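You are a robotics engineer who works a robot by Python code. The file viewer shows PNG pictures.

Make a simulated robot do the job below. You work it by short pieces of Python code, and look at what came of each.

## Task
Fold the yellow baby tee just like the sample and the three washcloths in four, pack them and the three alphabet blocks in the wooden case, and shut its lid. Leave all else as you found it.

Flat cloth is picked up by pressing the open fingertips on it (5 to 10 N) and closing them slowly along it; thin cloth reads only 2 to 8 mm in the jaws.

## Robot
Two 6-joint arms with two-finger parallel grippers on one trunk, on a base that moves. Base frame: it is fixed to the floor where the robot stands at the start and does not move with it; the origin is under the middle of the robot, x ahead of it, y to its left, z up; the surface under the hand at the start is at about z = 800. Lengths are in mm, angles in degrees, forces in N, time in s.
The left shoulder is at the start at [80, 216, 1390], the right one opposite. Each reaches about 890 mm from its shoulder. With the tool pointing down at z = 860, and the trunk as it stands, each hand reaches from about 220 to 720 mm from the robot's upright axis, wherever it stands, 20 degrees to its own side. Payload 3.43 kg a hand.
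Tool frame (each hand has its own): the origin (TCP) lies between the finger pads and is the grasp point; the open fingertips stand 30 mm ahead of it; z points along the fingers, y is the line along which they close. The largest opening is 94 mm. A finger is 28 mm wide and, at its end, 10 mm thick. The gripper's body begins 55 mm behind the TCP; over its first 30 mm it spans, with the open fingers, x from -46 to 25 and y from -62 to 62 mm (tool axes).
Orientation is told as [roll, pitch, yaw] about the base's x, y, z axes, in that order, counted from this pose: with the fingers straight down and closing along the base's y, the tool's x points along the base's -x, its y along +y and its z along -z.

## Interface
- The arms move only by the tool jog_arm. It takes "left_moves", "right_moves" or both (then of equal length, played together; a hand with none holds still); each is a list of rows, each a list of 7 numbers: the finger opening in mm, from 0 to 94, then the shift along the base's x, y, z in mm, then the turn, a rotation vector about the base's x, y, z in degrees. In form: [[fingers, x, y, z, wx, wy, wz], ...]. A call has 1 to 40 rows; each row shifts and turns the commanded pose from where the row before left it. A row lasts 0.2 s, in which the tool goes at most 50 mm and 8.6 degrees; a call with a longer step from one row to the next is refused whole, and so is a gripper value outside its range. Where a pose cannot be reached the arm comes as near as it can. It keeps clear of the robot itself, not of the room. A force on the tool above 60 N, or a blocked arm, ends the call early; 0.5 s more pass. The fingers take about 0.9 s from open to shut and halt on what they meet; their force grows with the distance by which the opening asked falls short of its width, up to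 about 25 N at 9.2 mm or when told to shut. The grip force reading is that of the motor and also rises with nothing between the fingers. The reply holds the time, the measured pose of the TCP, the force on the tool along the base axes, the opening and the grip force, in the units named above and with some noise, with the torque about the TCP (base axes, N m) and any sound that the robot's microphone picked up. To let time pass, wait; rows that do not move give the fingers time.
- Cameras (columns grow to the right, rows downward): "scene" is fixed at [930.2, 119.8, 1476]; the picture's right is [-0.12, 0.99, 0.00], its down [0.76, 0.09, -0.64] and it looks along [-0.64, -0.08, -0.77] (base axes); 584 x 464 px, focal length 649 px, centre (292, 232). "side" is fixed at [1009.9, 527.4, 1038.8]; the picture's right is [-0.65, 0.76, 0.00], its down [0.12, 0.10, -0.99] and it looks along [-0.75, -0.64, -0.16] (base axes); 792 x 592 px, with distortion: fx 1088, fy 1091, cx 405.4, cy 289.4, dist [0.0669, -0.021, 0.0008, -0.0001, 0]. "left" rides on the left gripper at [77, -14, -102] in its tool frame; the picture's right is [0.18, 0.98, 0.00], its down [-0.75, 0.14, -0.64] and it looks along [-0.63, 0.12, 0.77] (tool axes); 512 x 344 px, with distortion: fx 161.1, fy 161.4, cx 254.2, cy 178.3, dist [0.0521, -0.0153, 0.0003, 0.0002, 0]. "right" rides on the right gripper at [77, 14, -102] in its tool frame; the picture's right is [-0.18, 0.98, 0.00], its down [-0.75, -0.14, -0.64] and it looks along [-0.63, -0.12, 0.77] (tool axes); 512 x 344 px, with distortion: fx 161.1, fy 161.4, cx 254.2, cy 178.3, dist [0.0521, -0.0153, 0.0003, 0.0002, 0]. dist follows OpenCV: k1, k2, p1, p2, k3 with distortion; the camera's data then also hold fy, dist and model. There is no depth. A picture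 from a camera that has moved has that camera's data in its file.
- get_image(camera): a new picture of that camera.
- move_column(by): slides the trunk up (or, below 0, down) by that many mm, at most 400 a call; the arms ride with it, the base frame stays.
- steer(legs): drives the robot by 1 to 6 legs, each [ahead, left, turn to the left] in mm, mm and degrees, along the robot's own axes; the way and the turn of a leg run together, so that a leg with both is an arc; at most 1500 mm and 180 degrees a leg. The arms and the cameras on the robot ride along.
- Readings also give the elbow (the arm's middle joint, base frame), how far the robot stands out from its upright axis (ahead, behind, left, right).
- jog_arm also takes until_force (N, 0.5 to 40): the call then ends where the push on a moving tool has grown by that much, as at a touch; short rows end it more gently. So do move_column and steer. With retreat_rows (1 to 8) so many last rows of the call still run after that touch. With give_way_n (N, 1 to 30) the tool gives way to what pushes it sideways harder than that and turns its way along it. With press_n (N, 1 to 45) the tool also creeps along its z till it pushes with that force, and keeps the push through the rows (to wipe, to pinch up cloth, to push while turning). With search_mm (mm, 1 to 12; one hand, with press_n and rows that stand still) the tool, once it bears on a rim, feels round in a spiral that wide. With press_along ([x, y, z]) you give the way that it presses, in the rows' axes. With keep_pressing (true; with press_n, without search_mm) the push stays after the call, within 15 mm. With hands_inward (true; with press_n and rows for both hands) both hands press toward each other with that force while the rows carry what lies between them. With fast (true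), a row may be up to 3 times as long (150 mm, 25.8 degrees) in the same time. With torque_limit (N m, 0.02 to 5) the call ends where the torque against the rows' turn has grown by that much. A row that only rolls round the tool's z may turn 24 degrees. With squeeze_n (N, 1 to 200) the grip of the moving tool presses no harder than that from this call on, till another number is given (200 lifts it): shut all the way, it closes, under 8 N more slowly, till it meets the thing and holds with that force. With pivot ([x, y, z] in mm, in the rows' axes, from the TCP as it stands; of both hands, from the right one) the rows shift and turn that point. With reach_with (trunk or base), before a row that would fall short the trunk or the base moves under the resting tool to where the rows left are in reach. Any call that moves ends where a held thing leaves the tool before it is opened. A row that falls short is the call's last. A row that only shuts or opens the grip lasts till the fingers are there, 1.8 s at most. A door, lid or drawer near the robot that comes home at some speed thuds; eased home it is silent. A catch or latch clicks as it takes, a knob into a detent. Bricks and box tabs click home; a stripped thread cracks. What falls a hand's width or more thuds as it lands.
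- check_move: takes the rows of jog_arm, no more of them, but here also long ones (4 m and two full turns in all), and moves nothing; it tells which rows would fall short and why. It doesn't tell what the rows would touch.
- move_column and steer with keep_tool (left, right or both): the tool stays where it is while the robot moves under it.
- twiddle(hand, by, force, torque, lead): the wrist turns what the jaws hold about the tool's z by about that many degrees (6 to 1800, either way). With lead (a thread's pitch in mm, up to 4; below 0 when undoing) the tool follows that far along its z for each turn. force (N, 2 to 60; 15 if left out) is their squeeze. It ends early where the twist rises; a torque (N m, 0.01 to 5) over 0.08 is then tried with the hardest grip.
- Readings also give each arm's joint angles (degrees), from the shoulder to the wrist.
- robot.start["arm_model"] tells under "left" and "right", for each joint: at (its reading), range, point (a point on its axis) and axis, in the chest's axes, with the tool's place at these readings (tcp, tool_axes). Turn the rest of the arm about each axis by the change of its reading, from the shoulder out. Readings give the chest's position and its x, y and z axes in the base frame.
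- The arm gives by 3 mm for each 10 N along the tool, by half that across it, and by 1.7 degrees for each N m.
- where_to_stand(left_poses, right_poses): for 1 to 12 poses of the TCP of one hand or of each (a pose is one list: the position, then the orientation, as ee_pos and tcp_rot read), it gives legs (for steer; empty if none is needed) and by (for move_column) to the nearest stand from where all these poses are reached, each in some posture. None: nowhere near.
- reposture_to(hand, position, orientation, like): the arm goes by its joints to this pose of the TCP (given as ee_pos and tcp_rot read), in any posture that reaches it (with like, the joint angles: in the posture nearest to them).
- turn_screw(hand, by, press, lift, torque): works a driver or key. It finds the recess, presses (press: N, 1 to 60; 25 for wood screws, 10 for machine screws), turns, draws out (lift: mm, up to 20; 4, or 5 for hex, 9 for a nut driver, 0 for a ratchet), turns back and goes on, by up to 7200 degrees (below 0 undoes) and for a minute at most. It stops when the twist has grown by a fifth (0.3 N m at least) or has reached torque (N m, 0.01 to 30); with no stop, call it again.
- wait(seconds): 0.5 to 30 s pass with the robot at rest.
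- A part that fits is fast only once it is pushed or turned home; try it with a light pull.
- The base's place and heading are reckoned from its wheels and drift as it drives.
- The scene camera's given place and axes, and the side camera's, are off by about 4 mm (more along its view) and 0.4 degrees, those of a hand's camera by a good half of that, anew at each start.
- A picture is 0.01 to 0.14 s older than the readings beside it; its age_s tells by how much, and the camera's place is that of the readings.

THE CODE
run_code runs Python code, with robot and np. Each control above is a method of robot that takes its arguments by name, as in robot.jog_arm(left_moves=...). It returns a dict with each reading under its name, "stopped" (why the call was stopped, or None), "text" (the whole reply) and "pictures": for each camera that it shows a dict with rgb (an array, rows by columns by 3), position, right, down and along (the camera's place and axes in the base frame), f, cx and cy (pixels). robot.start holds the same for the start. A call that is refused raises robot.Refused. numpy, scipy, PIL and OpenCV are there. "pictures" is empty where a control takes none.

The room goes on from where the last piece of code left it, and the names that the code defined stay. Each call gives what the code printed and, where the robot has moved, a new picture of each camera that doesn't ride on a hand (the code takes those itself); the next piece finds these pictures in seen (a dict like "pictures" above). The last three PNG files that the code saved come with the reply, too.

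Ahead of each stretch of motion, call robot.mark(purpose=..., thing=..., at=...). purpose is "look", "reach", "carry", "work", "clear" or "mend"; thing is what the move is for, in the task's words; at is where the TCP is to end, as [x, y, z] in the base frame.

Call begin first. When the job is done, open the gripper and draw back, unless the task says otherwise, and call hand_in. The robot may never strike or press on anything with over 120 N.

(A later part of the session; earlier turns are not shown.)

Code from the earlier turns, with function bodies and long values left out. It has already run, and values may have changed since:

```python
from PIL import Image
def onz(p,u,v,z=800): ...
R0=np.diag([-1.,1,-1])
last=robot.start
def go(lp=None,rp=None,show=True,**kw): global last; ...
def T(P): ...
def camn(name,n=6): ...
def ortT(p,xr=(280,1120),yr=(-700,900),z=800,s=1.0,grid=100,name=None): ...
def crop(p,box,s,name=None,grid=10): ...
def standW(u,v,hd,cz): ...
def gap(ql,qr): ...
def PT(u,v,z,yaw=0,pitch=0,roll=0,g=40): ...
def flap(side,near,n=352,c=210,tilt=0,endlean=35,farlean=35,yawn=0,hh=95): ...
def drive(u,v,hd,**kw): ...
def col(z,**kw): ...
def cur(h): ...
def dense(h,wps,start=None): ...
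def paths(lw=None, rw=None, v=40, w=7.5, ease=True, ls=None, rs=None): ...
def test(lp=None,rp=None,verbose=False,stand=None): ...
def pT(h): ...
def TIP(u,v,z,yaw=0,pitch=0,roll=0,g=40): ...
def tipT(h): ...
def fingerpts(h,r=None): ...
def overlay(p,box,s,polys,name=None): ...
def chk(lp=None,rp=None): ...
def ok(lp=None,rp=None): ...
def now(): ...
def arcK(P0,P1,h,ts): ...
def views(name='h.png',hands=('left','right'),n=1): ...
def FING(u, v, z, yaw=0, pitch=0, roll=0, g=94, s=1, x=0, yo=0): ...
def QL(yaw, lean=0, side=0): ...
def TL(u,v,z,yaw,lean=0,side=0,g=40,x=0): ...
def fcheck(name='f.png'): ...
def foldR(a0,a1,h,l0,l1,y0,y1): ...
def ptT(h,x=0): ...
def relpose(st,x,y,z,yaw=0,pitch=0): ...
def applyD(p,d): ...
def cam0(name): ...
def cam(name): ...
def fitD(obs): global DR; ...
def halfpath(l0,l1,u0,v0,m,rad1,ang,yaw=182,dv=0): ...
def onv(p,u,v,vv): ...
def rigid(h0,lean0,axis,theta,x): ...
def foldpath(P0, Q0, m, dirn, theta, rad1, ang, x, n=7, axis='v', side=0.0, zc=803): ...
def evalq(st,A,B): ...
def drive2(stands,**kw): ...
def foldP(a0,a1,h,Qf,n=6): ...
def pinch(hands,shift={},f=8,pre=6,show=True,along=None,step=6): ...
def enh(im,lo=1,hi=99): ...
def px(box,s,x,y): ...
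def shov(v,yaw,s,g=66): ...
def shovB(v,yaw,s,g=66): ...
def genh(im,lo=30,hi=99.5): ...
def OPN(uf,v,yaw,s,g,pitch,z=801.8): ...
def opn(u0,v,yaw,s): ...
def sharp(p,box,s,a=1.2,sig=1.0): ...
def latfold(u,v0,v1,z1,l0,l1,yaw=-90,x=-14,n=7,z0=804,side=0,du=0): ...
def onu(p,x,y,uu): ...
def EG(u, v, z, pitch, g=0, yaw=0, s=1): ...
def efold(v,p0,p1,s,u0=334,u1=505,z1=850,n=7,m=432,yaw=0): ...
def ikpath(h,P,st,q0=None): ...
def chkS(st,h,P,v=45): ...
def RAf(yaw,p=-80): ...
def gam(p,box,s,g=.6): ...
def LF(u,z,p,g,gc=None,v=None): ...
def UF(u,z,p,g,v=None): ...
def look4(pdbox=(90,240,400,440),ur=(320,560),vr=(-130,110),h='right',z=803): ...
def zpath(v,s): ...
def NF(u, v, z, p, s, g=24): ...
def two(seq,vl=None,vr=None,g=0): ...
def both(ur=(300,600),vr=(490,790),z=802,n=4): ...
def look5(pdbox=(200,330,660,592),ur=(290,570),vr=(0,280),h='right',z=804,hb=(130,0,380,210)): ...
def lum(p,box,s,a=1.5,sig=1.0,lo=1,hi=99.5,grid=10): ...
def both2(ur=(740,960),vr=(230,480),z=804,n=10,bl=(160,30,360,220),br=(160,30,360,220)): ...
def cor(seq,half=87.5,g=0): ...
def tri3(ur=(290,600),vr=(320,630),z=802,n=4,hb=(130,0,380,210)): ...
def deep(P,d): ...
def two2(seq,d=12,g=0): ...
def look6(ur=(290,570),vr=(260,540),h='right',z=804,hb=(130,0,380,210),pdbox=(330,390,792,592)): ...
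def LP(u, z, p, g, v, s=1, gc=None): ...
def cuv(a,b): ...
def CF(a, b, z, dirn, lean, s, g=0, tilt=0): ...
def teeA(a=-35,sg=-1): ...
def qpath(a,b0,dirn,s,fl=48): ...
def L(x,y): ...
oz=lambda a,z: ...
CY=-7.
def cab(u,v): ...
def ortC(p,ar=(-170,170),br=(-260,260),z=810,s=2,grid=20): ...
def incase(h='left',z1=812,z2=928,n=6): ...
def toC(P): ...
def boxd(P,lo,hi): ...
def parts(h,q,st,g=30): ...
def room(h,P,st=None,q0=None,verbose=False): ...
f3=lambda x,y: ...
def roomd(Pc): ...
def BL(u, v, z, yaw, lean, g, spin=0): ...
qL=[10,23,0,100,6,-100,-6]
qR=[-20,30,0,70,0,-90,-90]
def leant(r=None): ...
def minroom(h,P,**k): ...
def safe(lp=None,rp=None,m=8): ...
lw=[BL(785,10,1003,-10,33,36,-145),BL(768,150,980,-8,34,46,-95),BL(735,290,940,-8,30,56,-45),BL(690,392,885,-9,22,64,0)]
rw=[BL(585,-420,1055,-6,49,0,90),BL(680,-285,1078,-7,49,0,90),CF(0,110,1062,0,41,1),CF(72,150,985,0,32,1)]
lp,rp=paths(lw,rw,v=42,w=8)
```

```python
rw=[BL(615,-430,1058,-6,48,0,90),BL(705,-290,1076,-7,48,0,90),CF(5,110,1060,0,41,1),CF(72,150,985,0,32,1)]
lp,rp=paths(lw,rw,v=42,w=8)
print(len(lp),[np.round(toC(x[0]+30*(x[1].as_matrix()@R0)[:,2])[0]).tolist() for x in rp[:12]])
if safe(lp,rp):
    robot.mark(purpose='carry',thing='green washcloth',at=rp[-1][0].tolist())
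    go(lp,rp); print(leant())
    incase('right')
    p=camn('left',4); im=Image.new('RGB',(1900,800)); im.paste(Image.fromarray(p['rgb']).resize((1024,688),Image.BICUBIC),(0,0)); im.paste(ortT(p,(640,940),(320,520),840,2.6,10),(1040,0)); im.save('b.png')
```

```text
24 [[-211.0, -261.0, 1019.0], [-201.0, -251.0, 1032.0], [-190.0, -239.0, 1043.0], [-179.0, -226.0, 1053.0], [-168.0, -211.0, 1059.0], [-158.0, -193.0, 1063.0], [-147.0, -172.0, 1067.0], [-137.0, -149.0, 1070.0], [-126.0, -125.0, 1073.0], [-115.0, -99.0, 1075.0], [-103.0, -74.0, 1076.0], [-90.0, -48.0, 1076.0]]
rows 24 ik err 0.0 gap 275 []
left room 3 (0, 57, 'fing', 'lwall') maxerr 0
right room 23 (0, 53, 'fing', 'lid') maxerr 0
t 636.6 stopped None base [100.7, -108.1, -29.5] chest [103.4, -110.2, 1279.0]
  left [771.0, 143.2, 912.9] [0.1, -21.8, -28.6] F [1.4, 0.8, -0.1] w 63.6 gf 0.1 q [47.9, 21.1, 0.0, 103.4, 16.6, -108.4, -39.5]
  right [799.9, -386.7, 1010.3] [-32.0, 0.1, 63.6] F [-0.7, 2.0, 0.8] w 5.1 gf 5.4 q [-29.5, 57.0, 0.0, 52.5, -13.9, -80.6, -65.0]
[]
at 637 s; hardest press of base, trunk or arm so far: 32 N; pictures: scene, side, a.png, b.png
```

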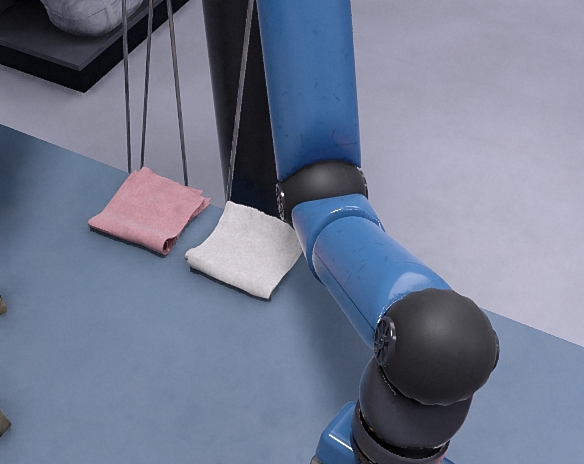

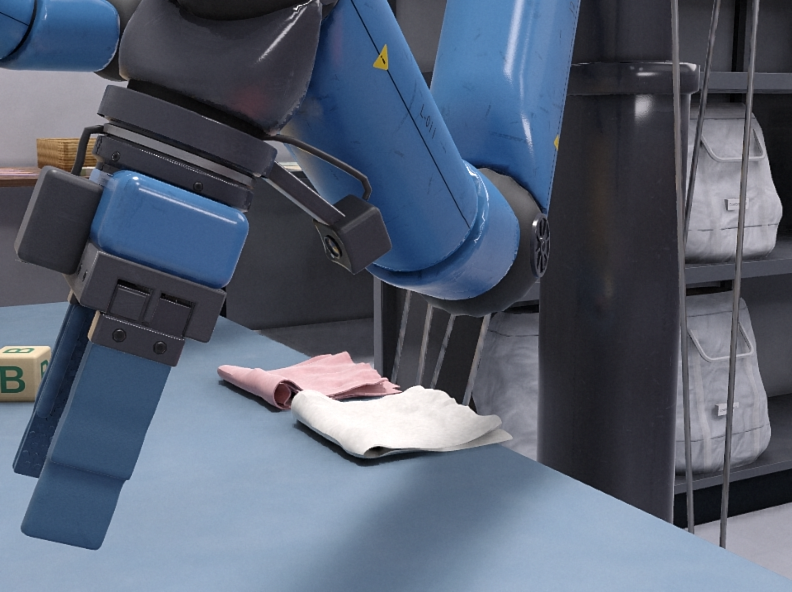

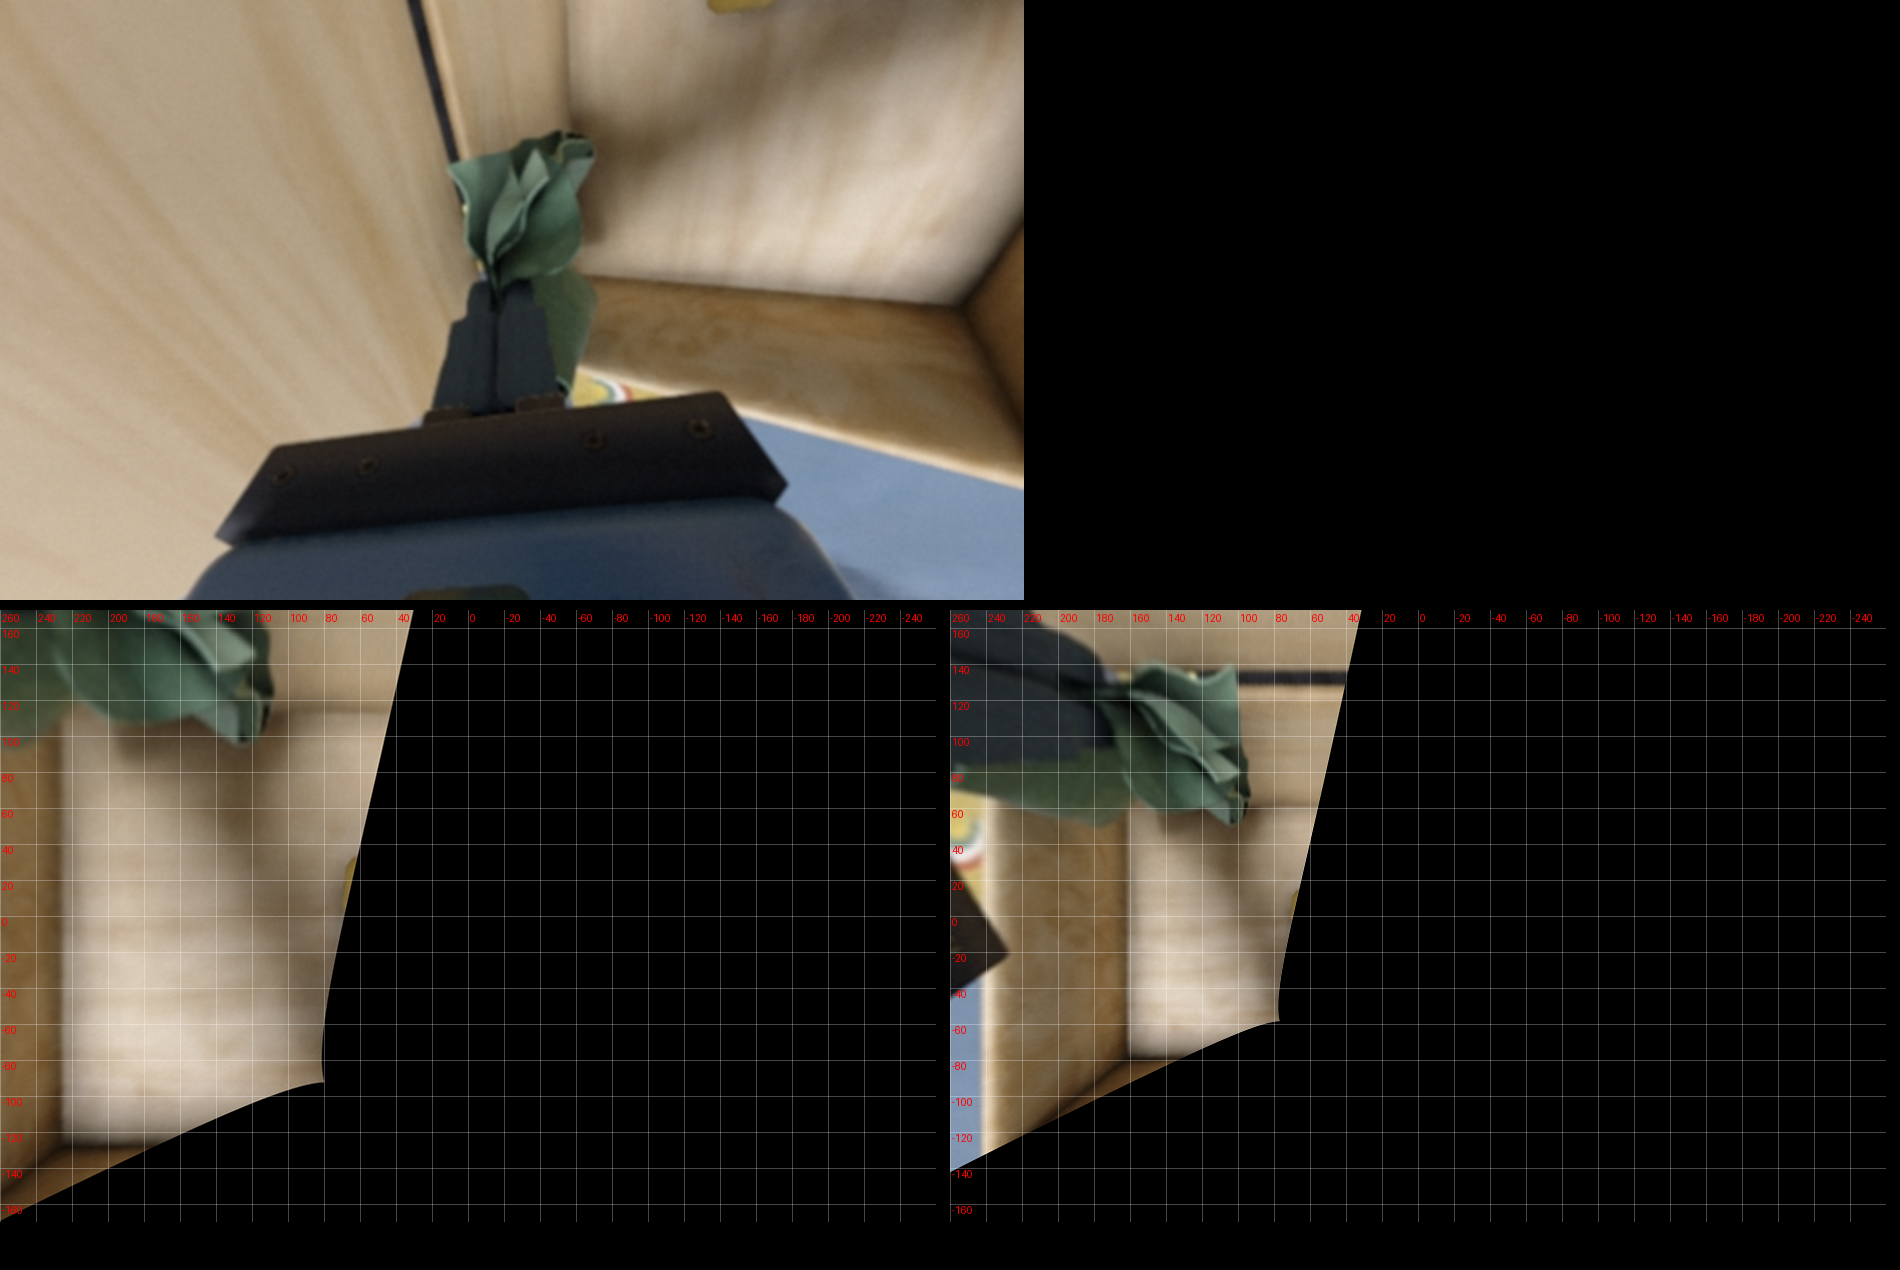

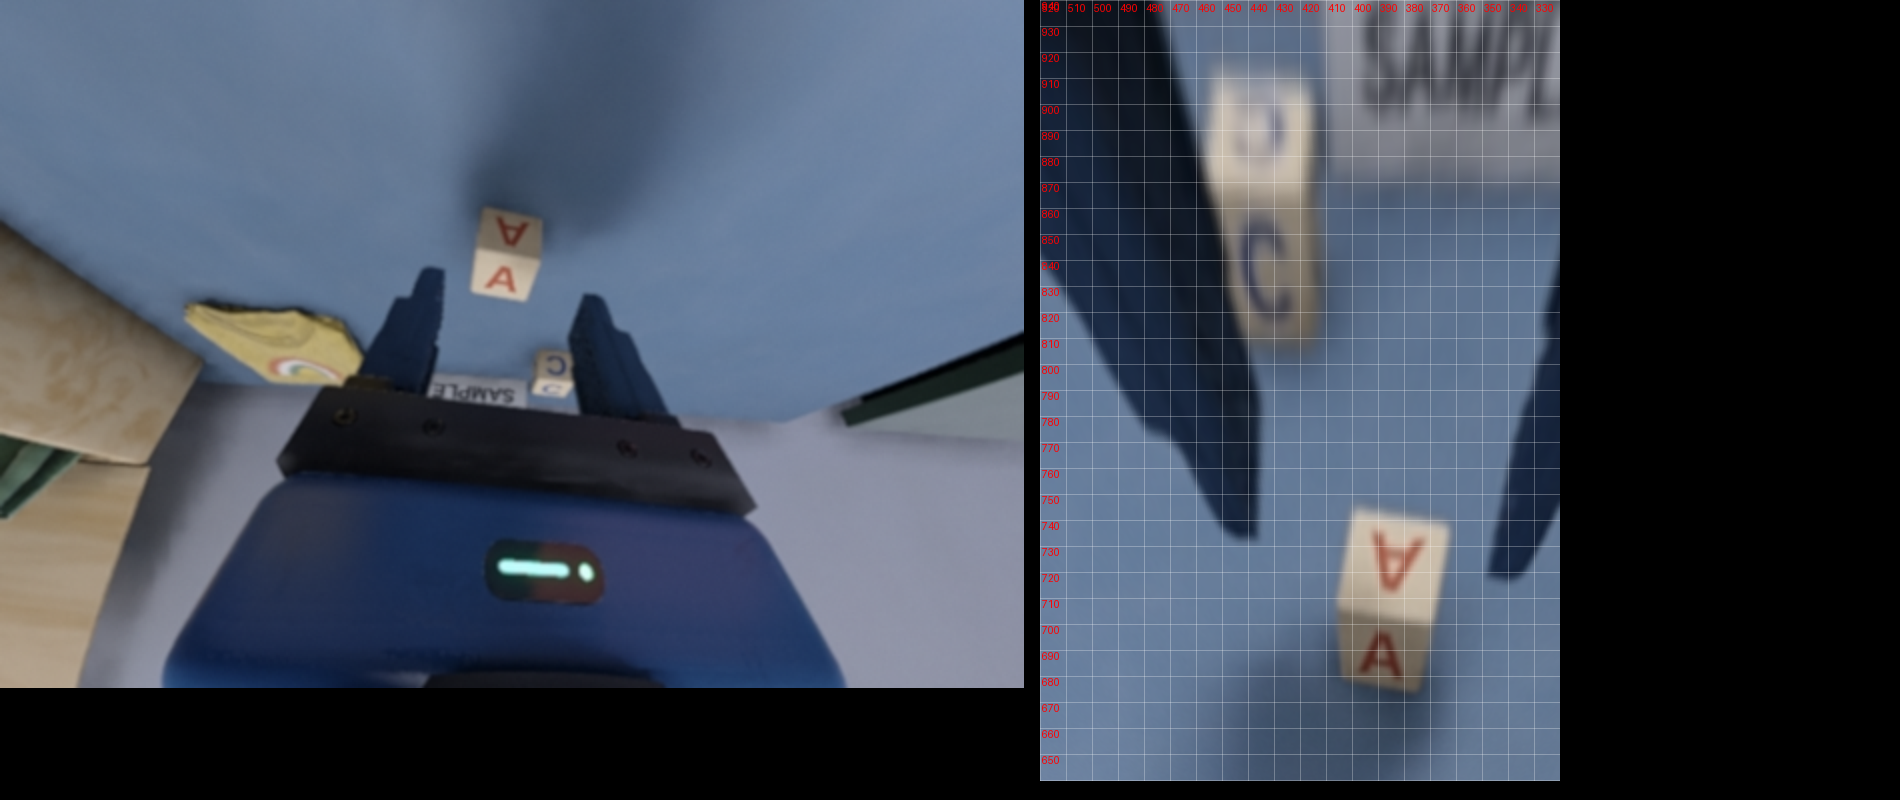

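```python
pA=p
print('A bottom',[np.round(T(onz(pA,*( (x+.5)/2-.5,(y+.5)/2-.5),800.5))[:2]) for x,y in[(483,207),(542,217)]],'top',[np.round(T(onz(pA,*( (x+.5)/2-.5,(y+.5)/2-.5),839))[:2]) for x,y in[(476,250),(540,259),(528,302),(471,292)]])
bq=133
rw=[CF(82,bq,945,0,30,1),CF(69,bq,915,0,28,1),CF(46,bq,884,0,27,1),CF(20,bq,857,0,27,1),CF(-3,bq,838,0,27,1)]
_,rp=paths(None,rw,v=14,w=4)
if safe(None,rp):
    robot.mark(purpose='carry',thing='green washcloth',at=rp[-1][0].tolist())
    go(None,rp); print(leant())
    incase('right')
```

```text
A bottom [array([704., 369.]), array([709., 406.])] top [array([703., 369.]), array([707., 406.]), array([746., 401.]), array([740., 363.])]
rows 14 ik err 0.0 gap 279 []
right room 13 (0, 12, 'body', 'front') maxerr 0
t 640.1 stopped None base [100.7, -108.1, -29.5] chest [103.3, -110.1, 1279.0]
  left [770.9, 143.3, 913.0] [0.1, -21.8, -28.6] F [1.4, 0.7, 0.0] w 63.6 gf 0.1 q [47.9, 21.1, 0.0, 103.4, 16.6, -108.4, -39.5]
  right [727.2, -369.1, 865.5] [-27.2, -0.1, 63.6] F [-1.1, -0.1, 1.4] w 5.1 gf 5.7 q [-30.5, 39.2, 0.0, 62.1, -12.4, -77.1, -62.4]
[]
at 640 s; hardest press of base, trunk or arm so far: 32 N; pictures: scene, side, a.png
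```

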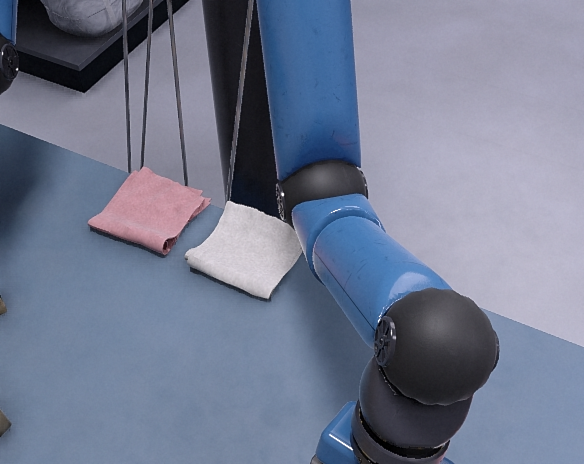

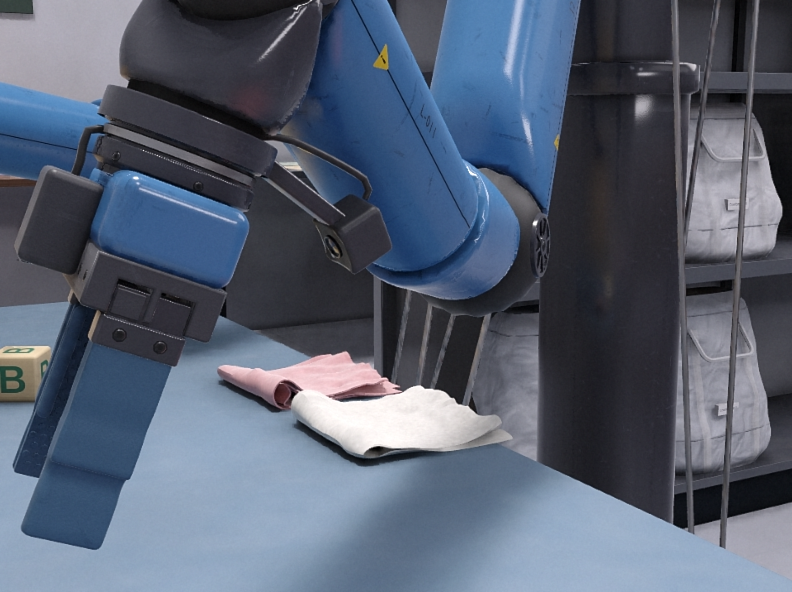

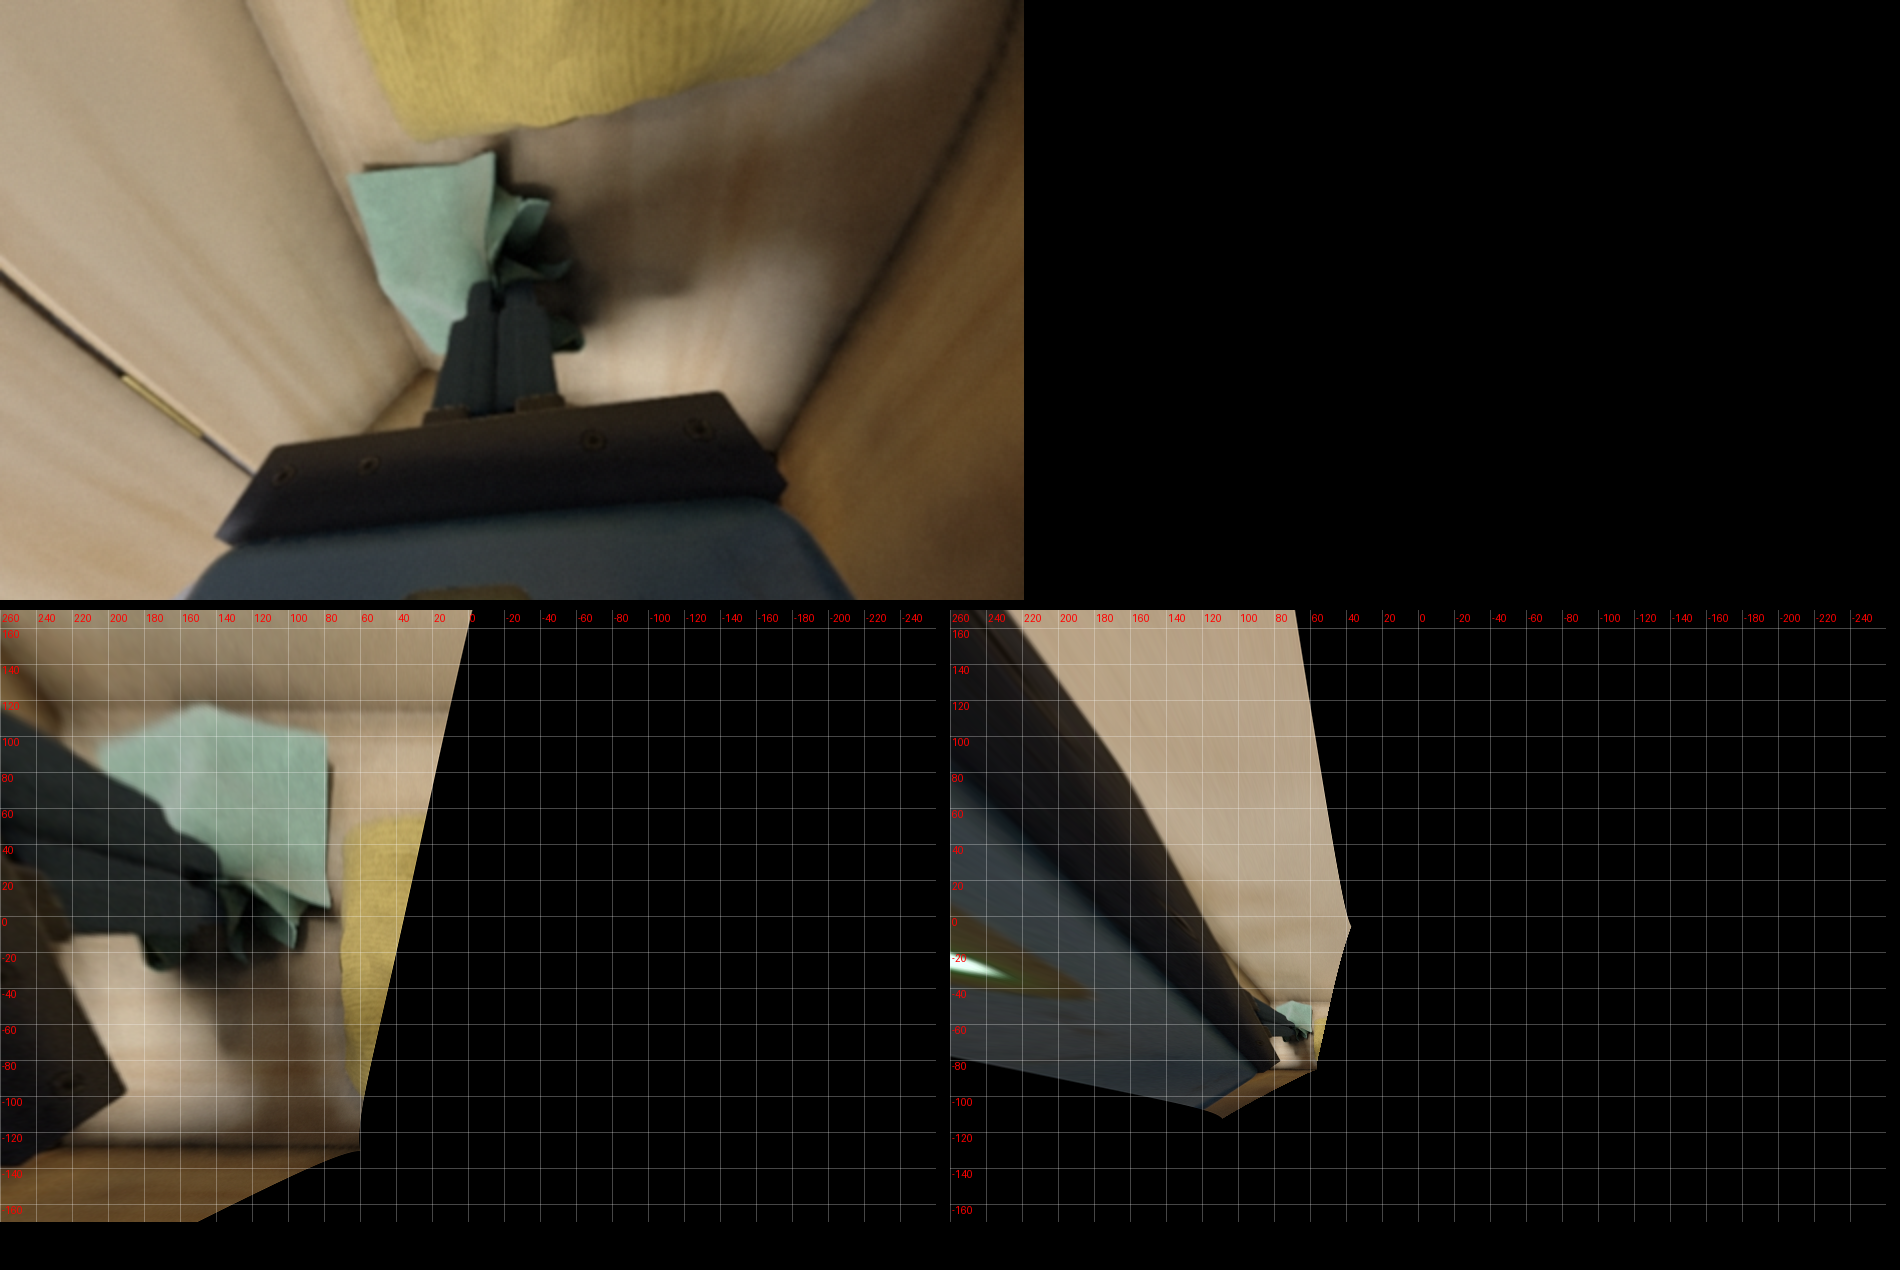

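```python
rp=[CF(-5,bq,838,0,27,1,g=12),CF(-7,bq,838,0,26,1,g=24),CF(-9,bq,839,0,25,1,g=32),CF(-11,bq,841,0,24,1,g=34),CF(-14,bq,848,0,23,1,g=34),CF(-18,bq,862,0,22,1,g=34),CF(-22,bq,885,0,22,1,g=34),CF(-28,bq,920,0,23,1,g=36),CF(-36,bq,955,0,25,1,g=38),CF(-44,bq,972,0,27,1,g=40)]
print(room('right',rp))
if safe(None,rp):
    robot.mark(purpose='clear',thing='green washcloth',at=rp[-1][0].tolist())
    go(None,rp); print(leant())
    incase('right')
```

```text
[(0, 10, 'body', 'front'), (0, 9, 'body', 'front'), (0, 8, 'body', 'front'), (0, 8, 'body', 'front'), (0, 6, 'body', 'front'), (0, 9, 'body', 'front'), (0, 12, 'body', 'front'), (0, 39, 'body', 'front'), (0, 55, 'fing', 'front'), (0, 56, 'fing', 'front')]
rows 10 ik err 0.0 gap 287 []
right room 4 (0, 6, 'body', 'front') maxerr 0
at 640 s; hardest press of base, trunk or arm so far: 32 N; pictures: scene, side
```

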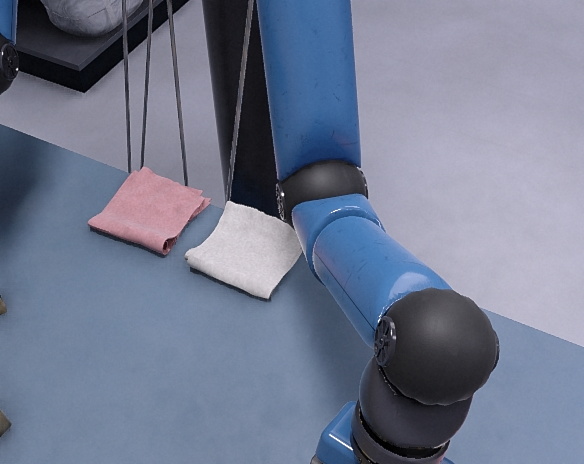

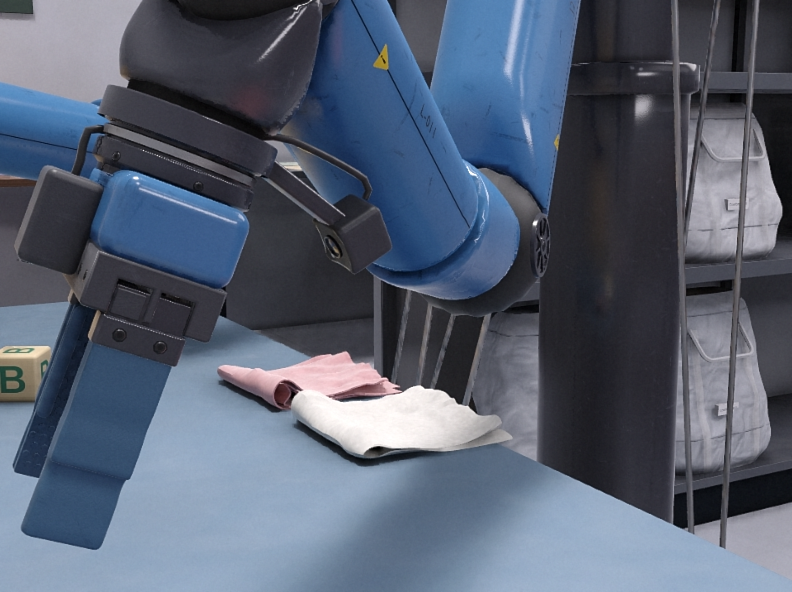

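```python
rp=[CF(-4,bq,838,0,27,1,g=12),CF(-6,bq,838,0,26,1,g=24),CF(-8,bq,839,0,24.5,1,g=32),CF(-10,bq,841,0,23,1,g=34),CF(-13,bq,848,0,21.5,1,g=34),CF(-16,bq,862,0,21,1,g=34),CF(-20,bq,885,0,21,1,g=34),CF(-27,bq,920,0,23,1,g=36),CF(-36,bq,955,0,25,1,g=38),CF(-44,bq,972,0,27,1,g=40)]
if safe(None,rp):
    robot.mark(purpose='clear',thing='green washcloth',at=rp[-1][0].tolist())
    go(None,rp); print(leant())
    incase('right')
```

```text
rows 10 ik err 0.0 gap 287 []
right room 4 (0, 9, 'body', 'front') maxerr 0
t 643.4 stopped None base [100.7, -108.1, -29.5] chest [103.4, -110.2, 1279.0]
  left [771.0, 143.2, 912.7] [0.1, -21.8, -28.7] F [1.6, 1.0, -0.2] w 63.6 gf 0.0 q [47.9, 21.1, 0.0, 103.4, 16.6, -108.4, -39.6]
  right [690.1, -350.8, 998.3] [-27.1, -0.2, 63.3] F [-1.2, 2.1, 1.8] w 41.1 gf 0.0 q [-32.5, 40.0, 0.0, 85.9, -13.1, -101.5, -65.7]
[]
at 643 s; hardest press of base, trunk or arm so far: 32 N; pictures: scene, side, a.png
```

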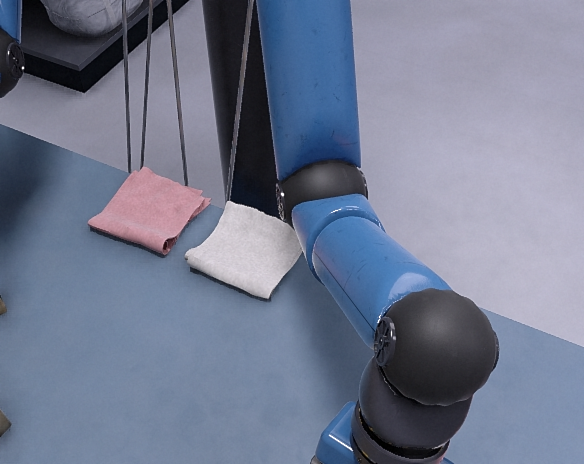

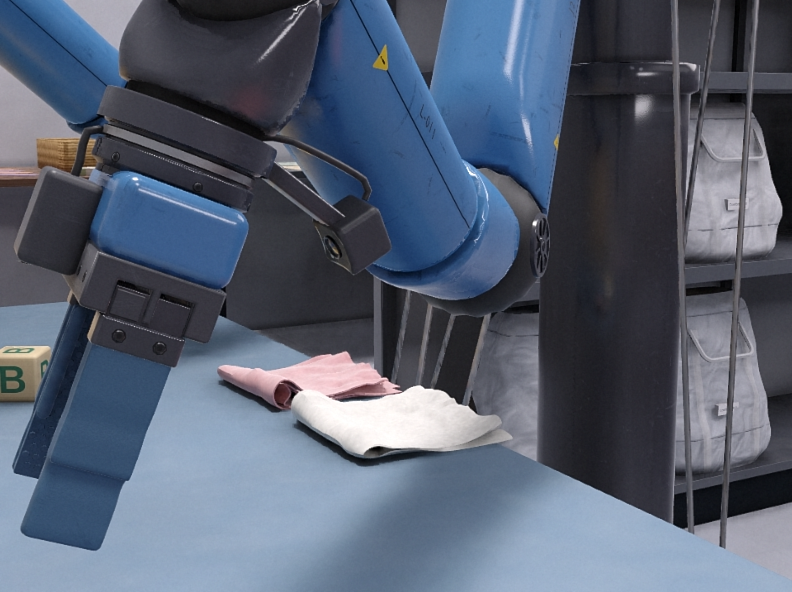

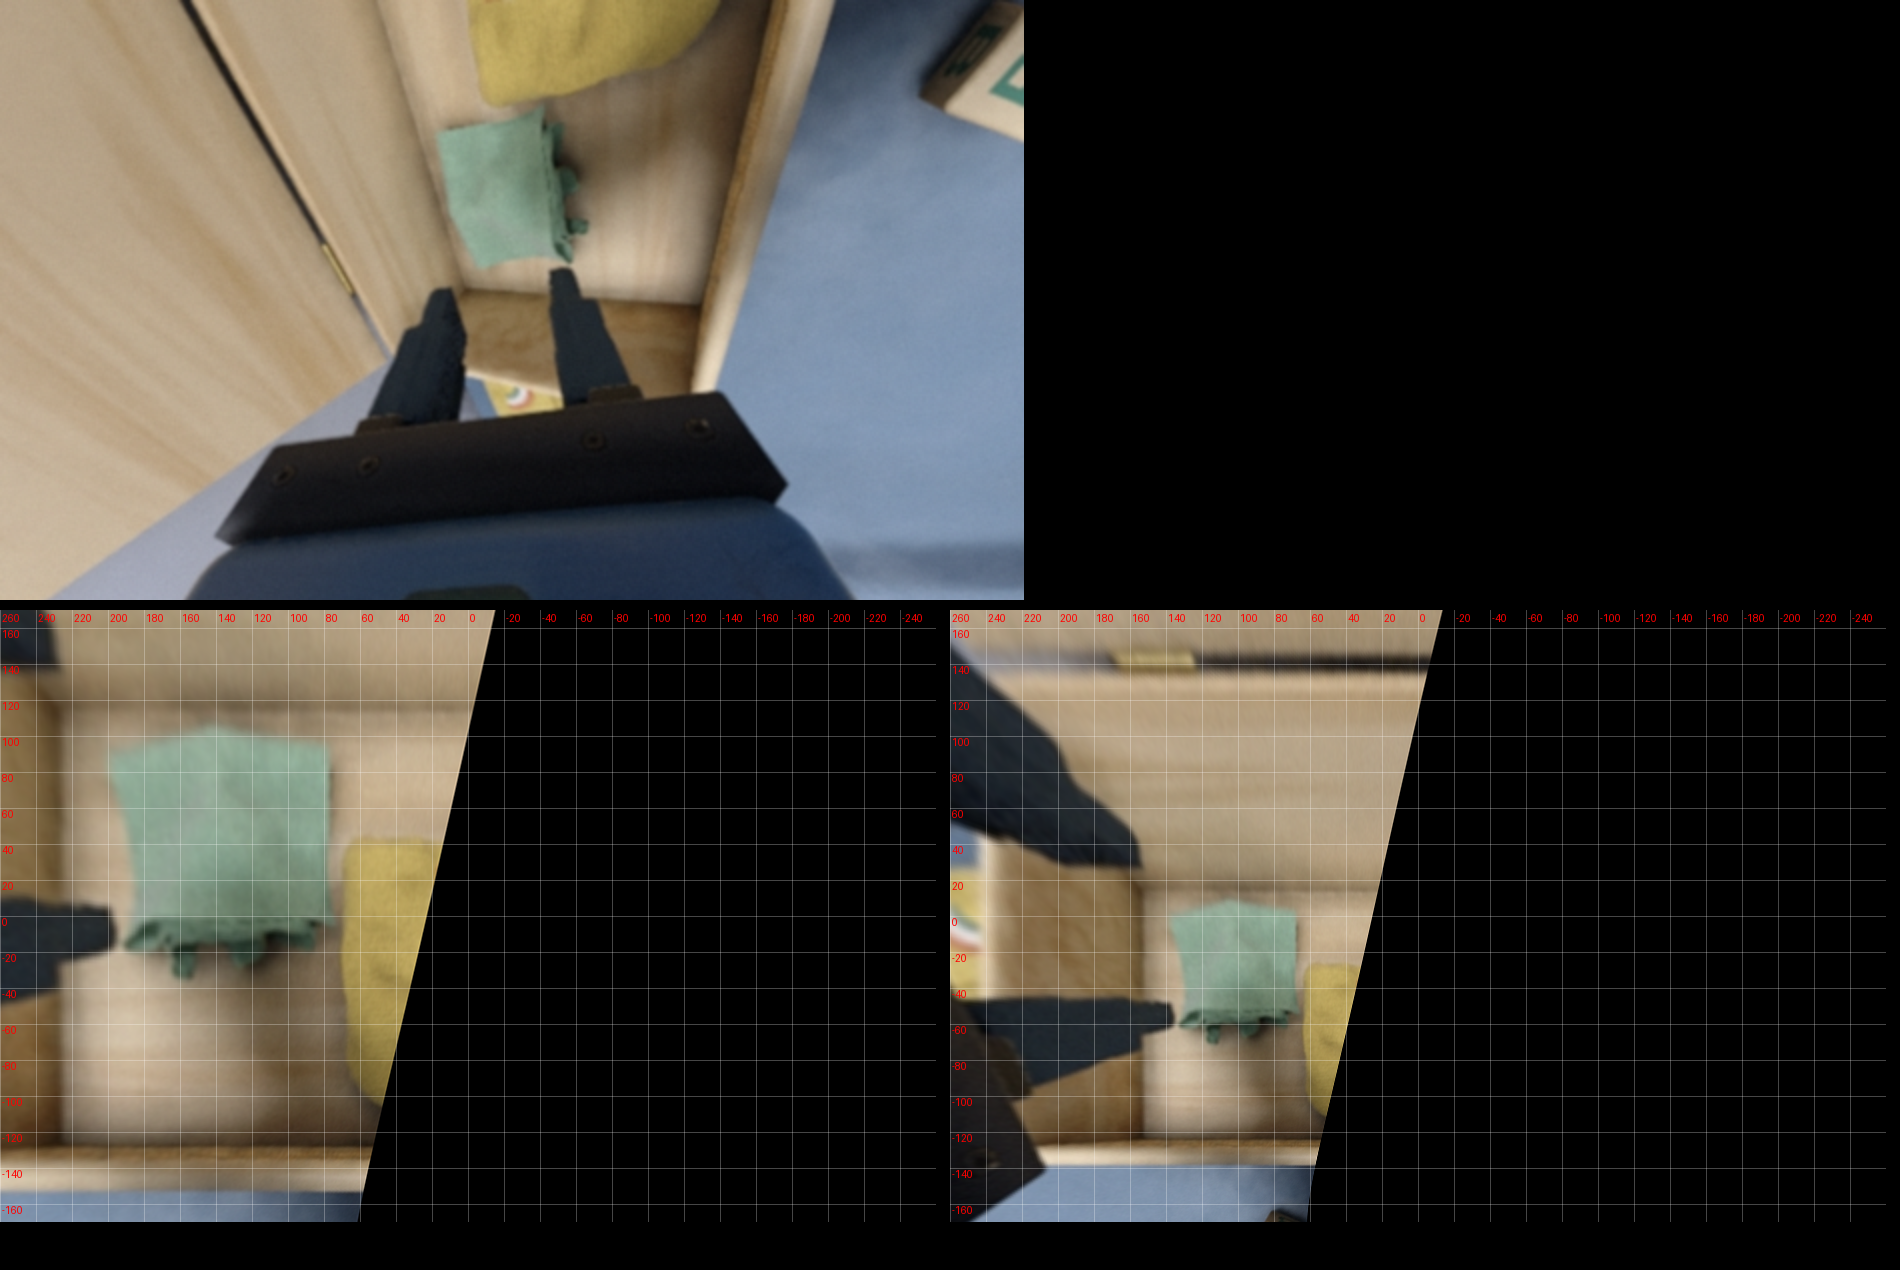

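```python
import linecache
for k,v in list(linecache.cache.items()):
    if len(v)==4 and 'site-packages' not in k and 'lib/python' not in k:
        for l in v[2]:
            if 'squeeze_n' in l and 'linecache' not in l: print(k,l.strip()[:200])
pG1=camn('right',8)
sharp_=crop(pG1,(200,35,320,155),10,None,0); sharp_.save('a.png')
```

```text
at 643 s; hardest press of base, trunk or arm so far: 32 N; pictures: a.png
```

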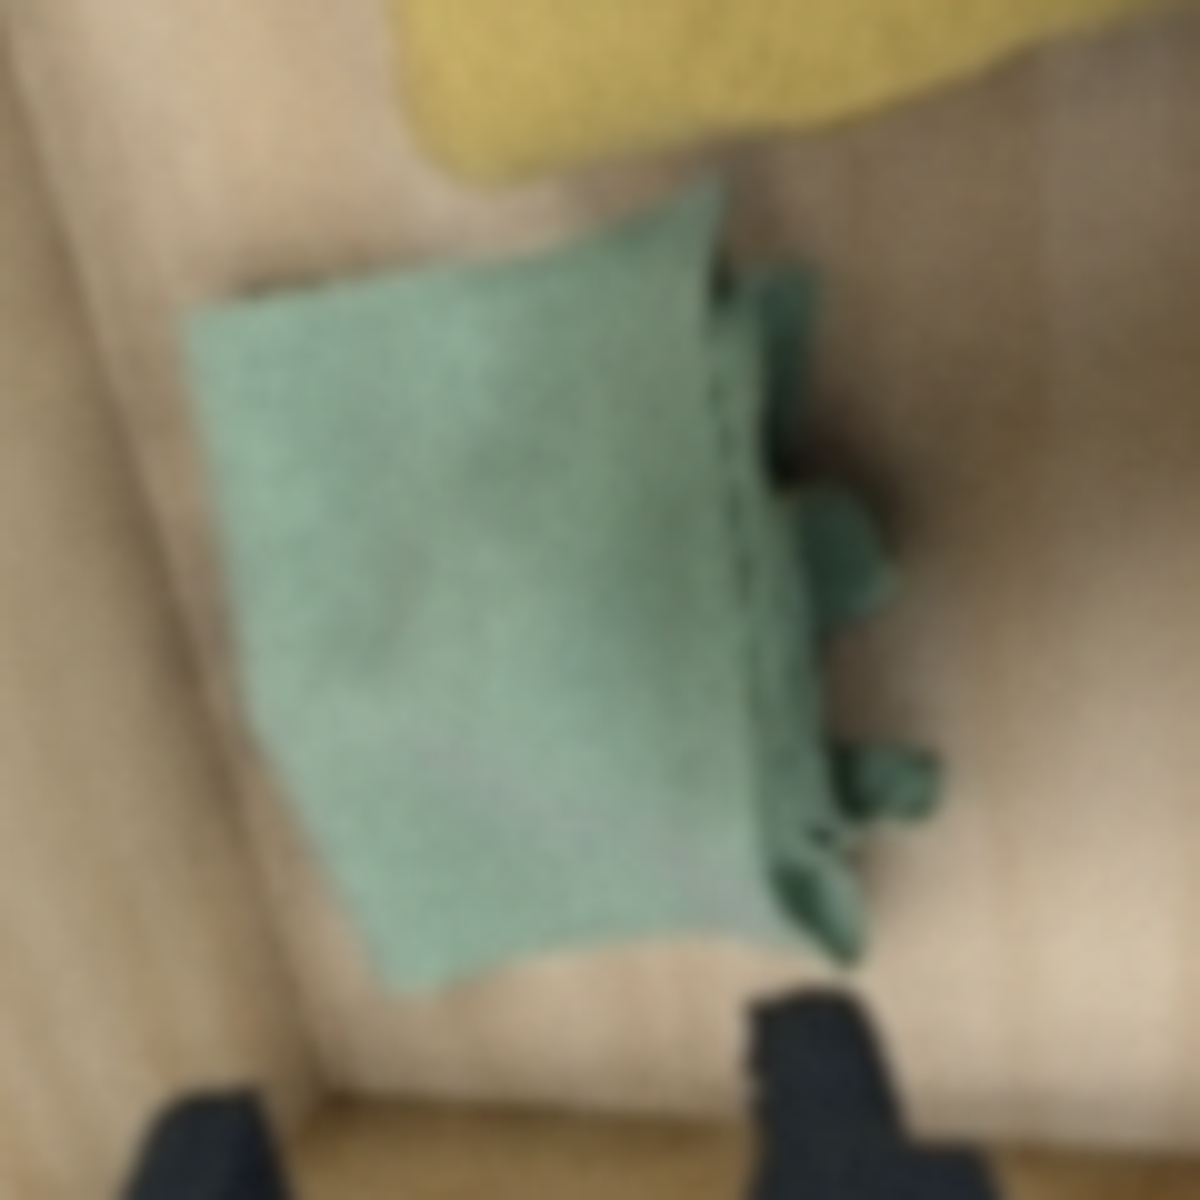

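```python
def blk(u,v,yaw,lean,g,z0=800.5,back=0,up=0):
    # tips 15 mm above the block's base, a little past its middle; back = distance drawn back along the fingers
    d=np.array([np.cos(np.radians(yaw)),np.sin(np.radians(yaw))]); t=3-back*np.sin(np.radians(lean))
    return BL(u+d[0]*t,v+d[1]*t,z0+15+back*np.cos(np.radians(lean))+up,yaw,lean,g)
A_=(724,385); yA=-8.5
lw=[blk(*A_,yA,27,62,back=52),blk(*A_,yA,32,60,back=26),blk(*A_,yA,32,58)]
rw=[BL(690,-118,978,-10,28,48,55),BL(610,-122,955,-20,26,56,22),BL(578,-112,893,-27,22,62,0)]
lp,rp=paths(lw,rw,v=30,w=8)
if safe(lp,rp):
    robot.mark(purpose='reach',thing='alphabet blocks A and B',at=lp[-1][0].tolist())
    go(lp,rp); print(leant())
    p=camn('right',4); q=camn('left',3); im=Image.new('RGB',(1900,1380)); im.paste(Image.fromarray(p['rgb']).resize((1024,688),Image.BICUBIC),(0,0)); im.paste(Image.fromarray(q['rgb']).resize((1024,688),Image.BICUBIC),(0,690)); im.paste(ortT(p,(530,670),(-190,-50),838.5,6,10),(1040,0)); im.save('b.png')
```

```text
rows 15 ik err 19.7 gap 201 [(6, 0, 2), (7, 0, 8), (8, 0, 13), (9, 0, 16), (10, 0, 19), (11, 0, 20), (12, 0, 17), (13, 0, 11), (14, 0, 8)]
right hand would fall short: row 8, 9, 10 (row 8: joint 5 at its end (1 is at the shoulder); short by 17.0 mm and 8.0 degrees; the last pose is in reach with the trunk moved by 50.0 mm; with reach_with the robot looks for a place from which the rows are in reach)
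left room 14 (0, 63, 'cam', 'table') maxerr 0
right room 2 (0, 26, 'fing', 'front') maxerr 20
at 643 s; hardest press of base, trunk or arm so far: 32 N; pictures: scene, side
```

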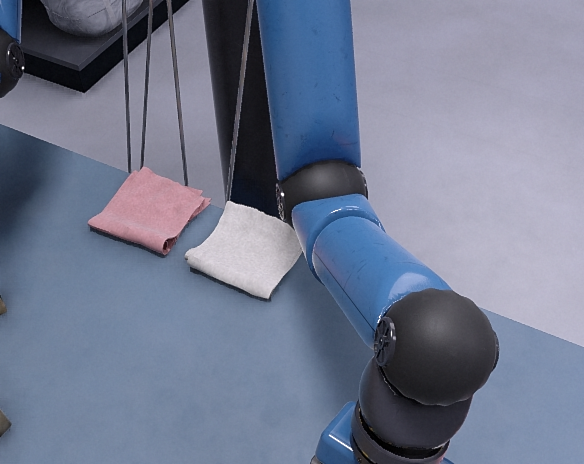

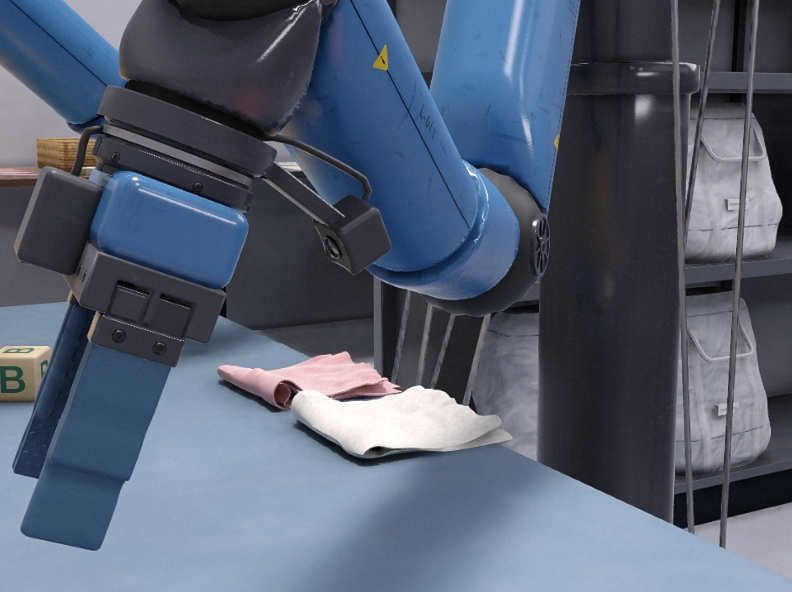

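```python
rw=[BL(690,-118,980,5,34,48,40),BL(610,-122,948,-3,35,56,2),BL(575,-110,878,-27,28,62,0)]
lp,rp=paths(lw,rw,v=30,w=8)
if safe(lp,rp):
    robot.mark(purpose='reach',thing='alphabet blocks A and B',at=lp[-1][0].tolist())
    go(lp,rp); print(leant())
    p=camn('right',4); q=camn('left',3); im=Image.new('RGB',(1900,1380)); im.paste(Image.fromarray(p['rgb']).resize((1024,688),Image.BICUBIC),(0,0)); im.paste(Image.fromarray(q['rgb']).resize((1024,688),Image.BICUBIC),(0,690)); im.paste(ortT(p,(530,670),(-190,-50),838.5,6,10),(1040,0)); im.save('b.png')
```

```text
rows 16 ik err 0.0 gap 185 []
left room 15 (0, 63, 'cam', 'table') maxerr 0
right room 2 (0, 26, 'fing', 'front') maxerr 0
t 647.2 stopped None base [100.7, -108.1, -29.5] chest [103.2, -110.1, 1279.0]
  left [799.6, 126.3, 840.5] [-0.3, -31.9, -28.2] F [1.5, -0.5, 1.1] w 57.6 gf 0.1 q [47.8, 16.2, 0.0, 93.7, 22.7, -87.1, -43.0]
  right [495.2, -285.1, 904.6] [-0.2, -28.1, -46.3] F [0.5, 1.2, 2.1] w 62.1 gf 0.1 q [-48.2, 10.7, 0.0, 115.2, -27.3, -111.0, 51.7]
[]
at 647 s; hardest press of base, trunk or arm so far: 32 N; pictures: scene, side, b.png
```

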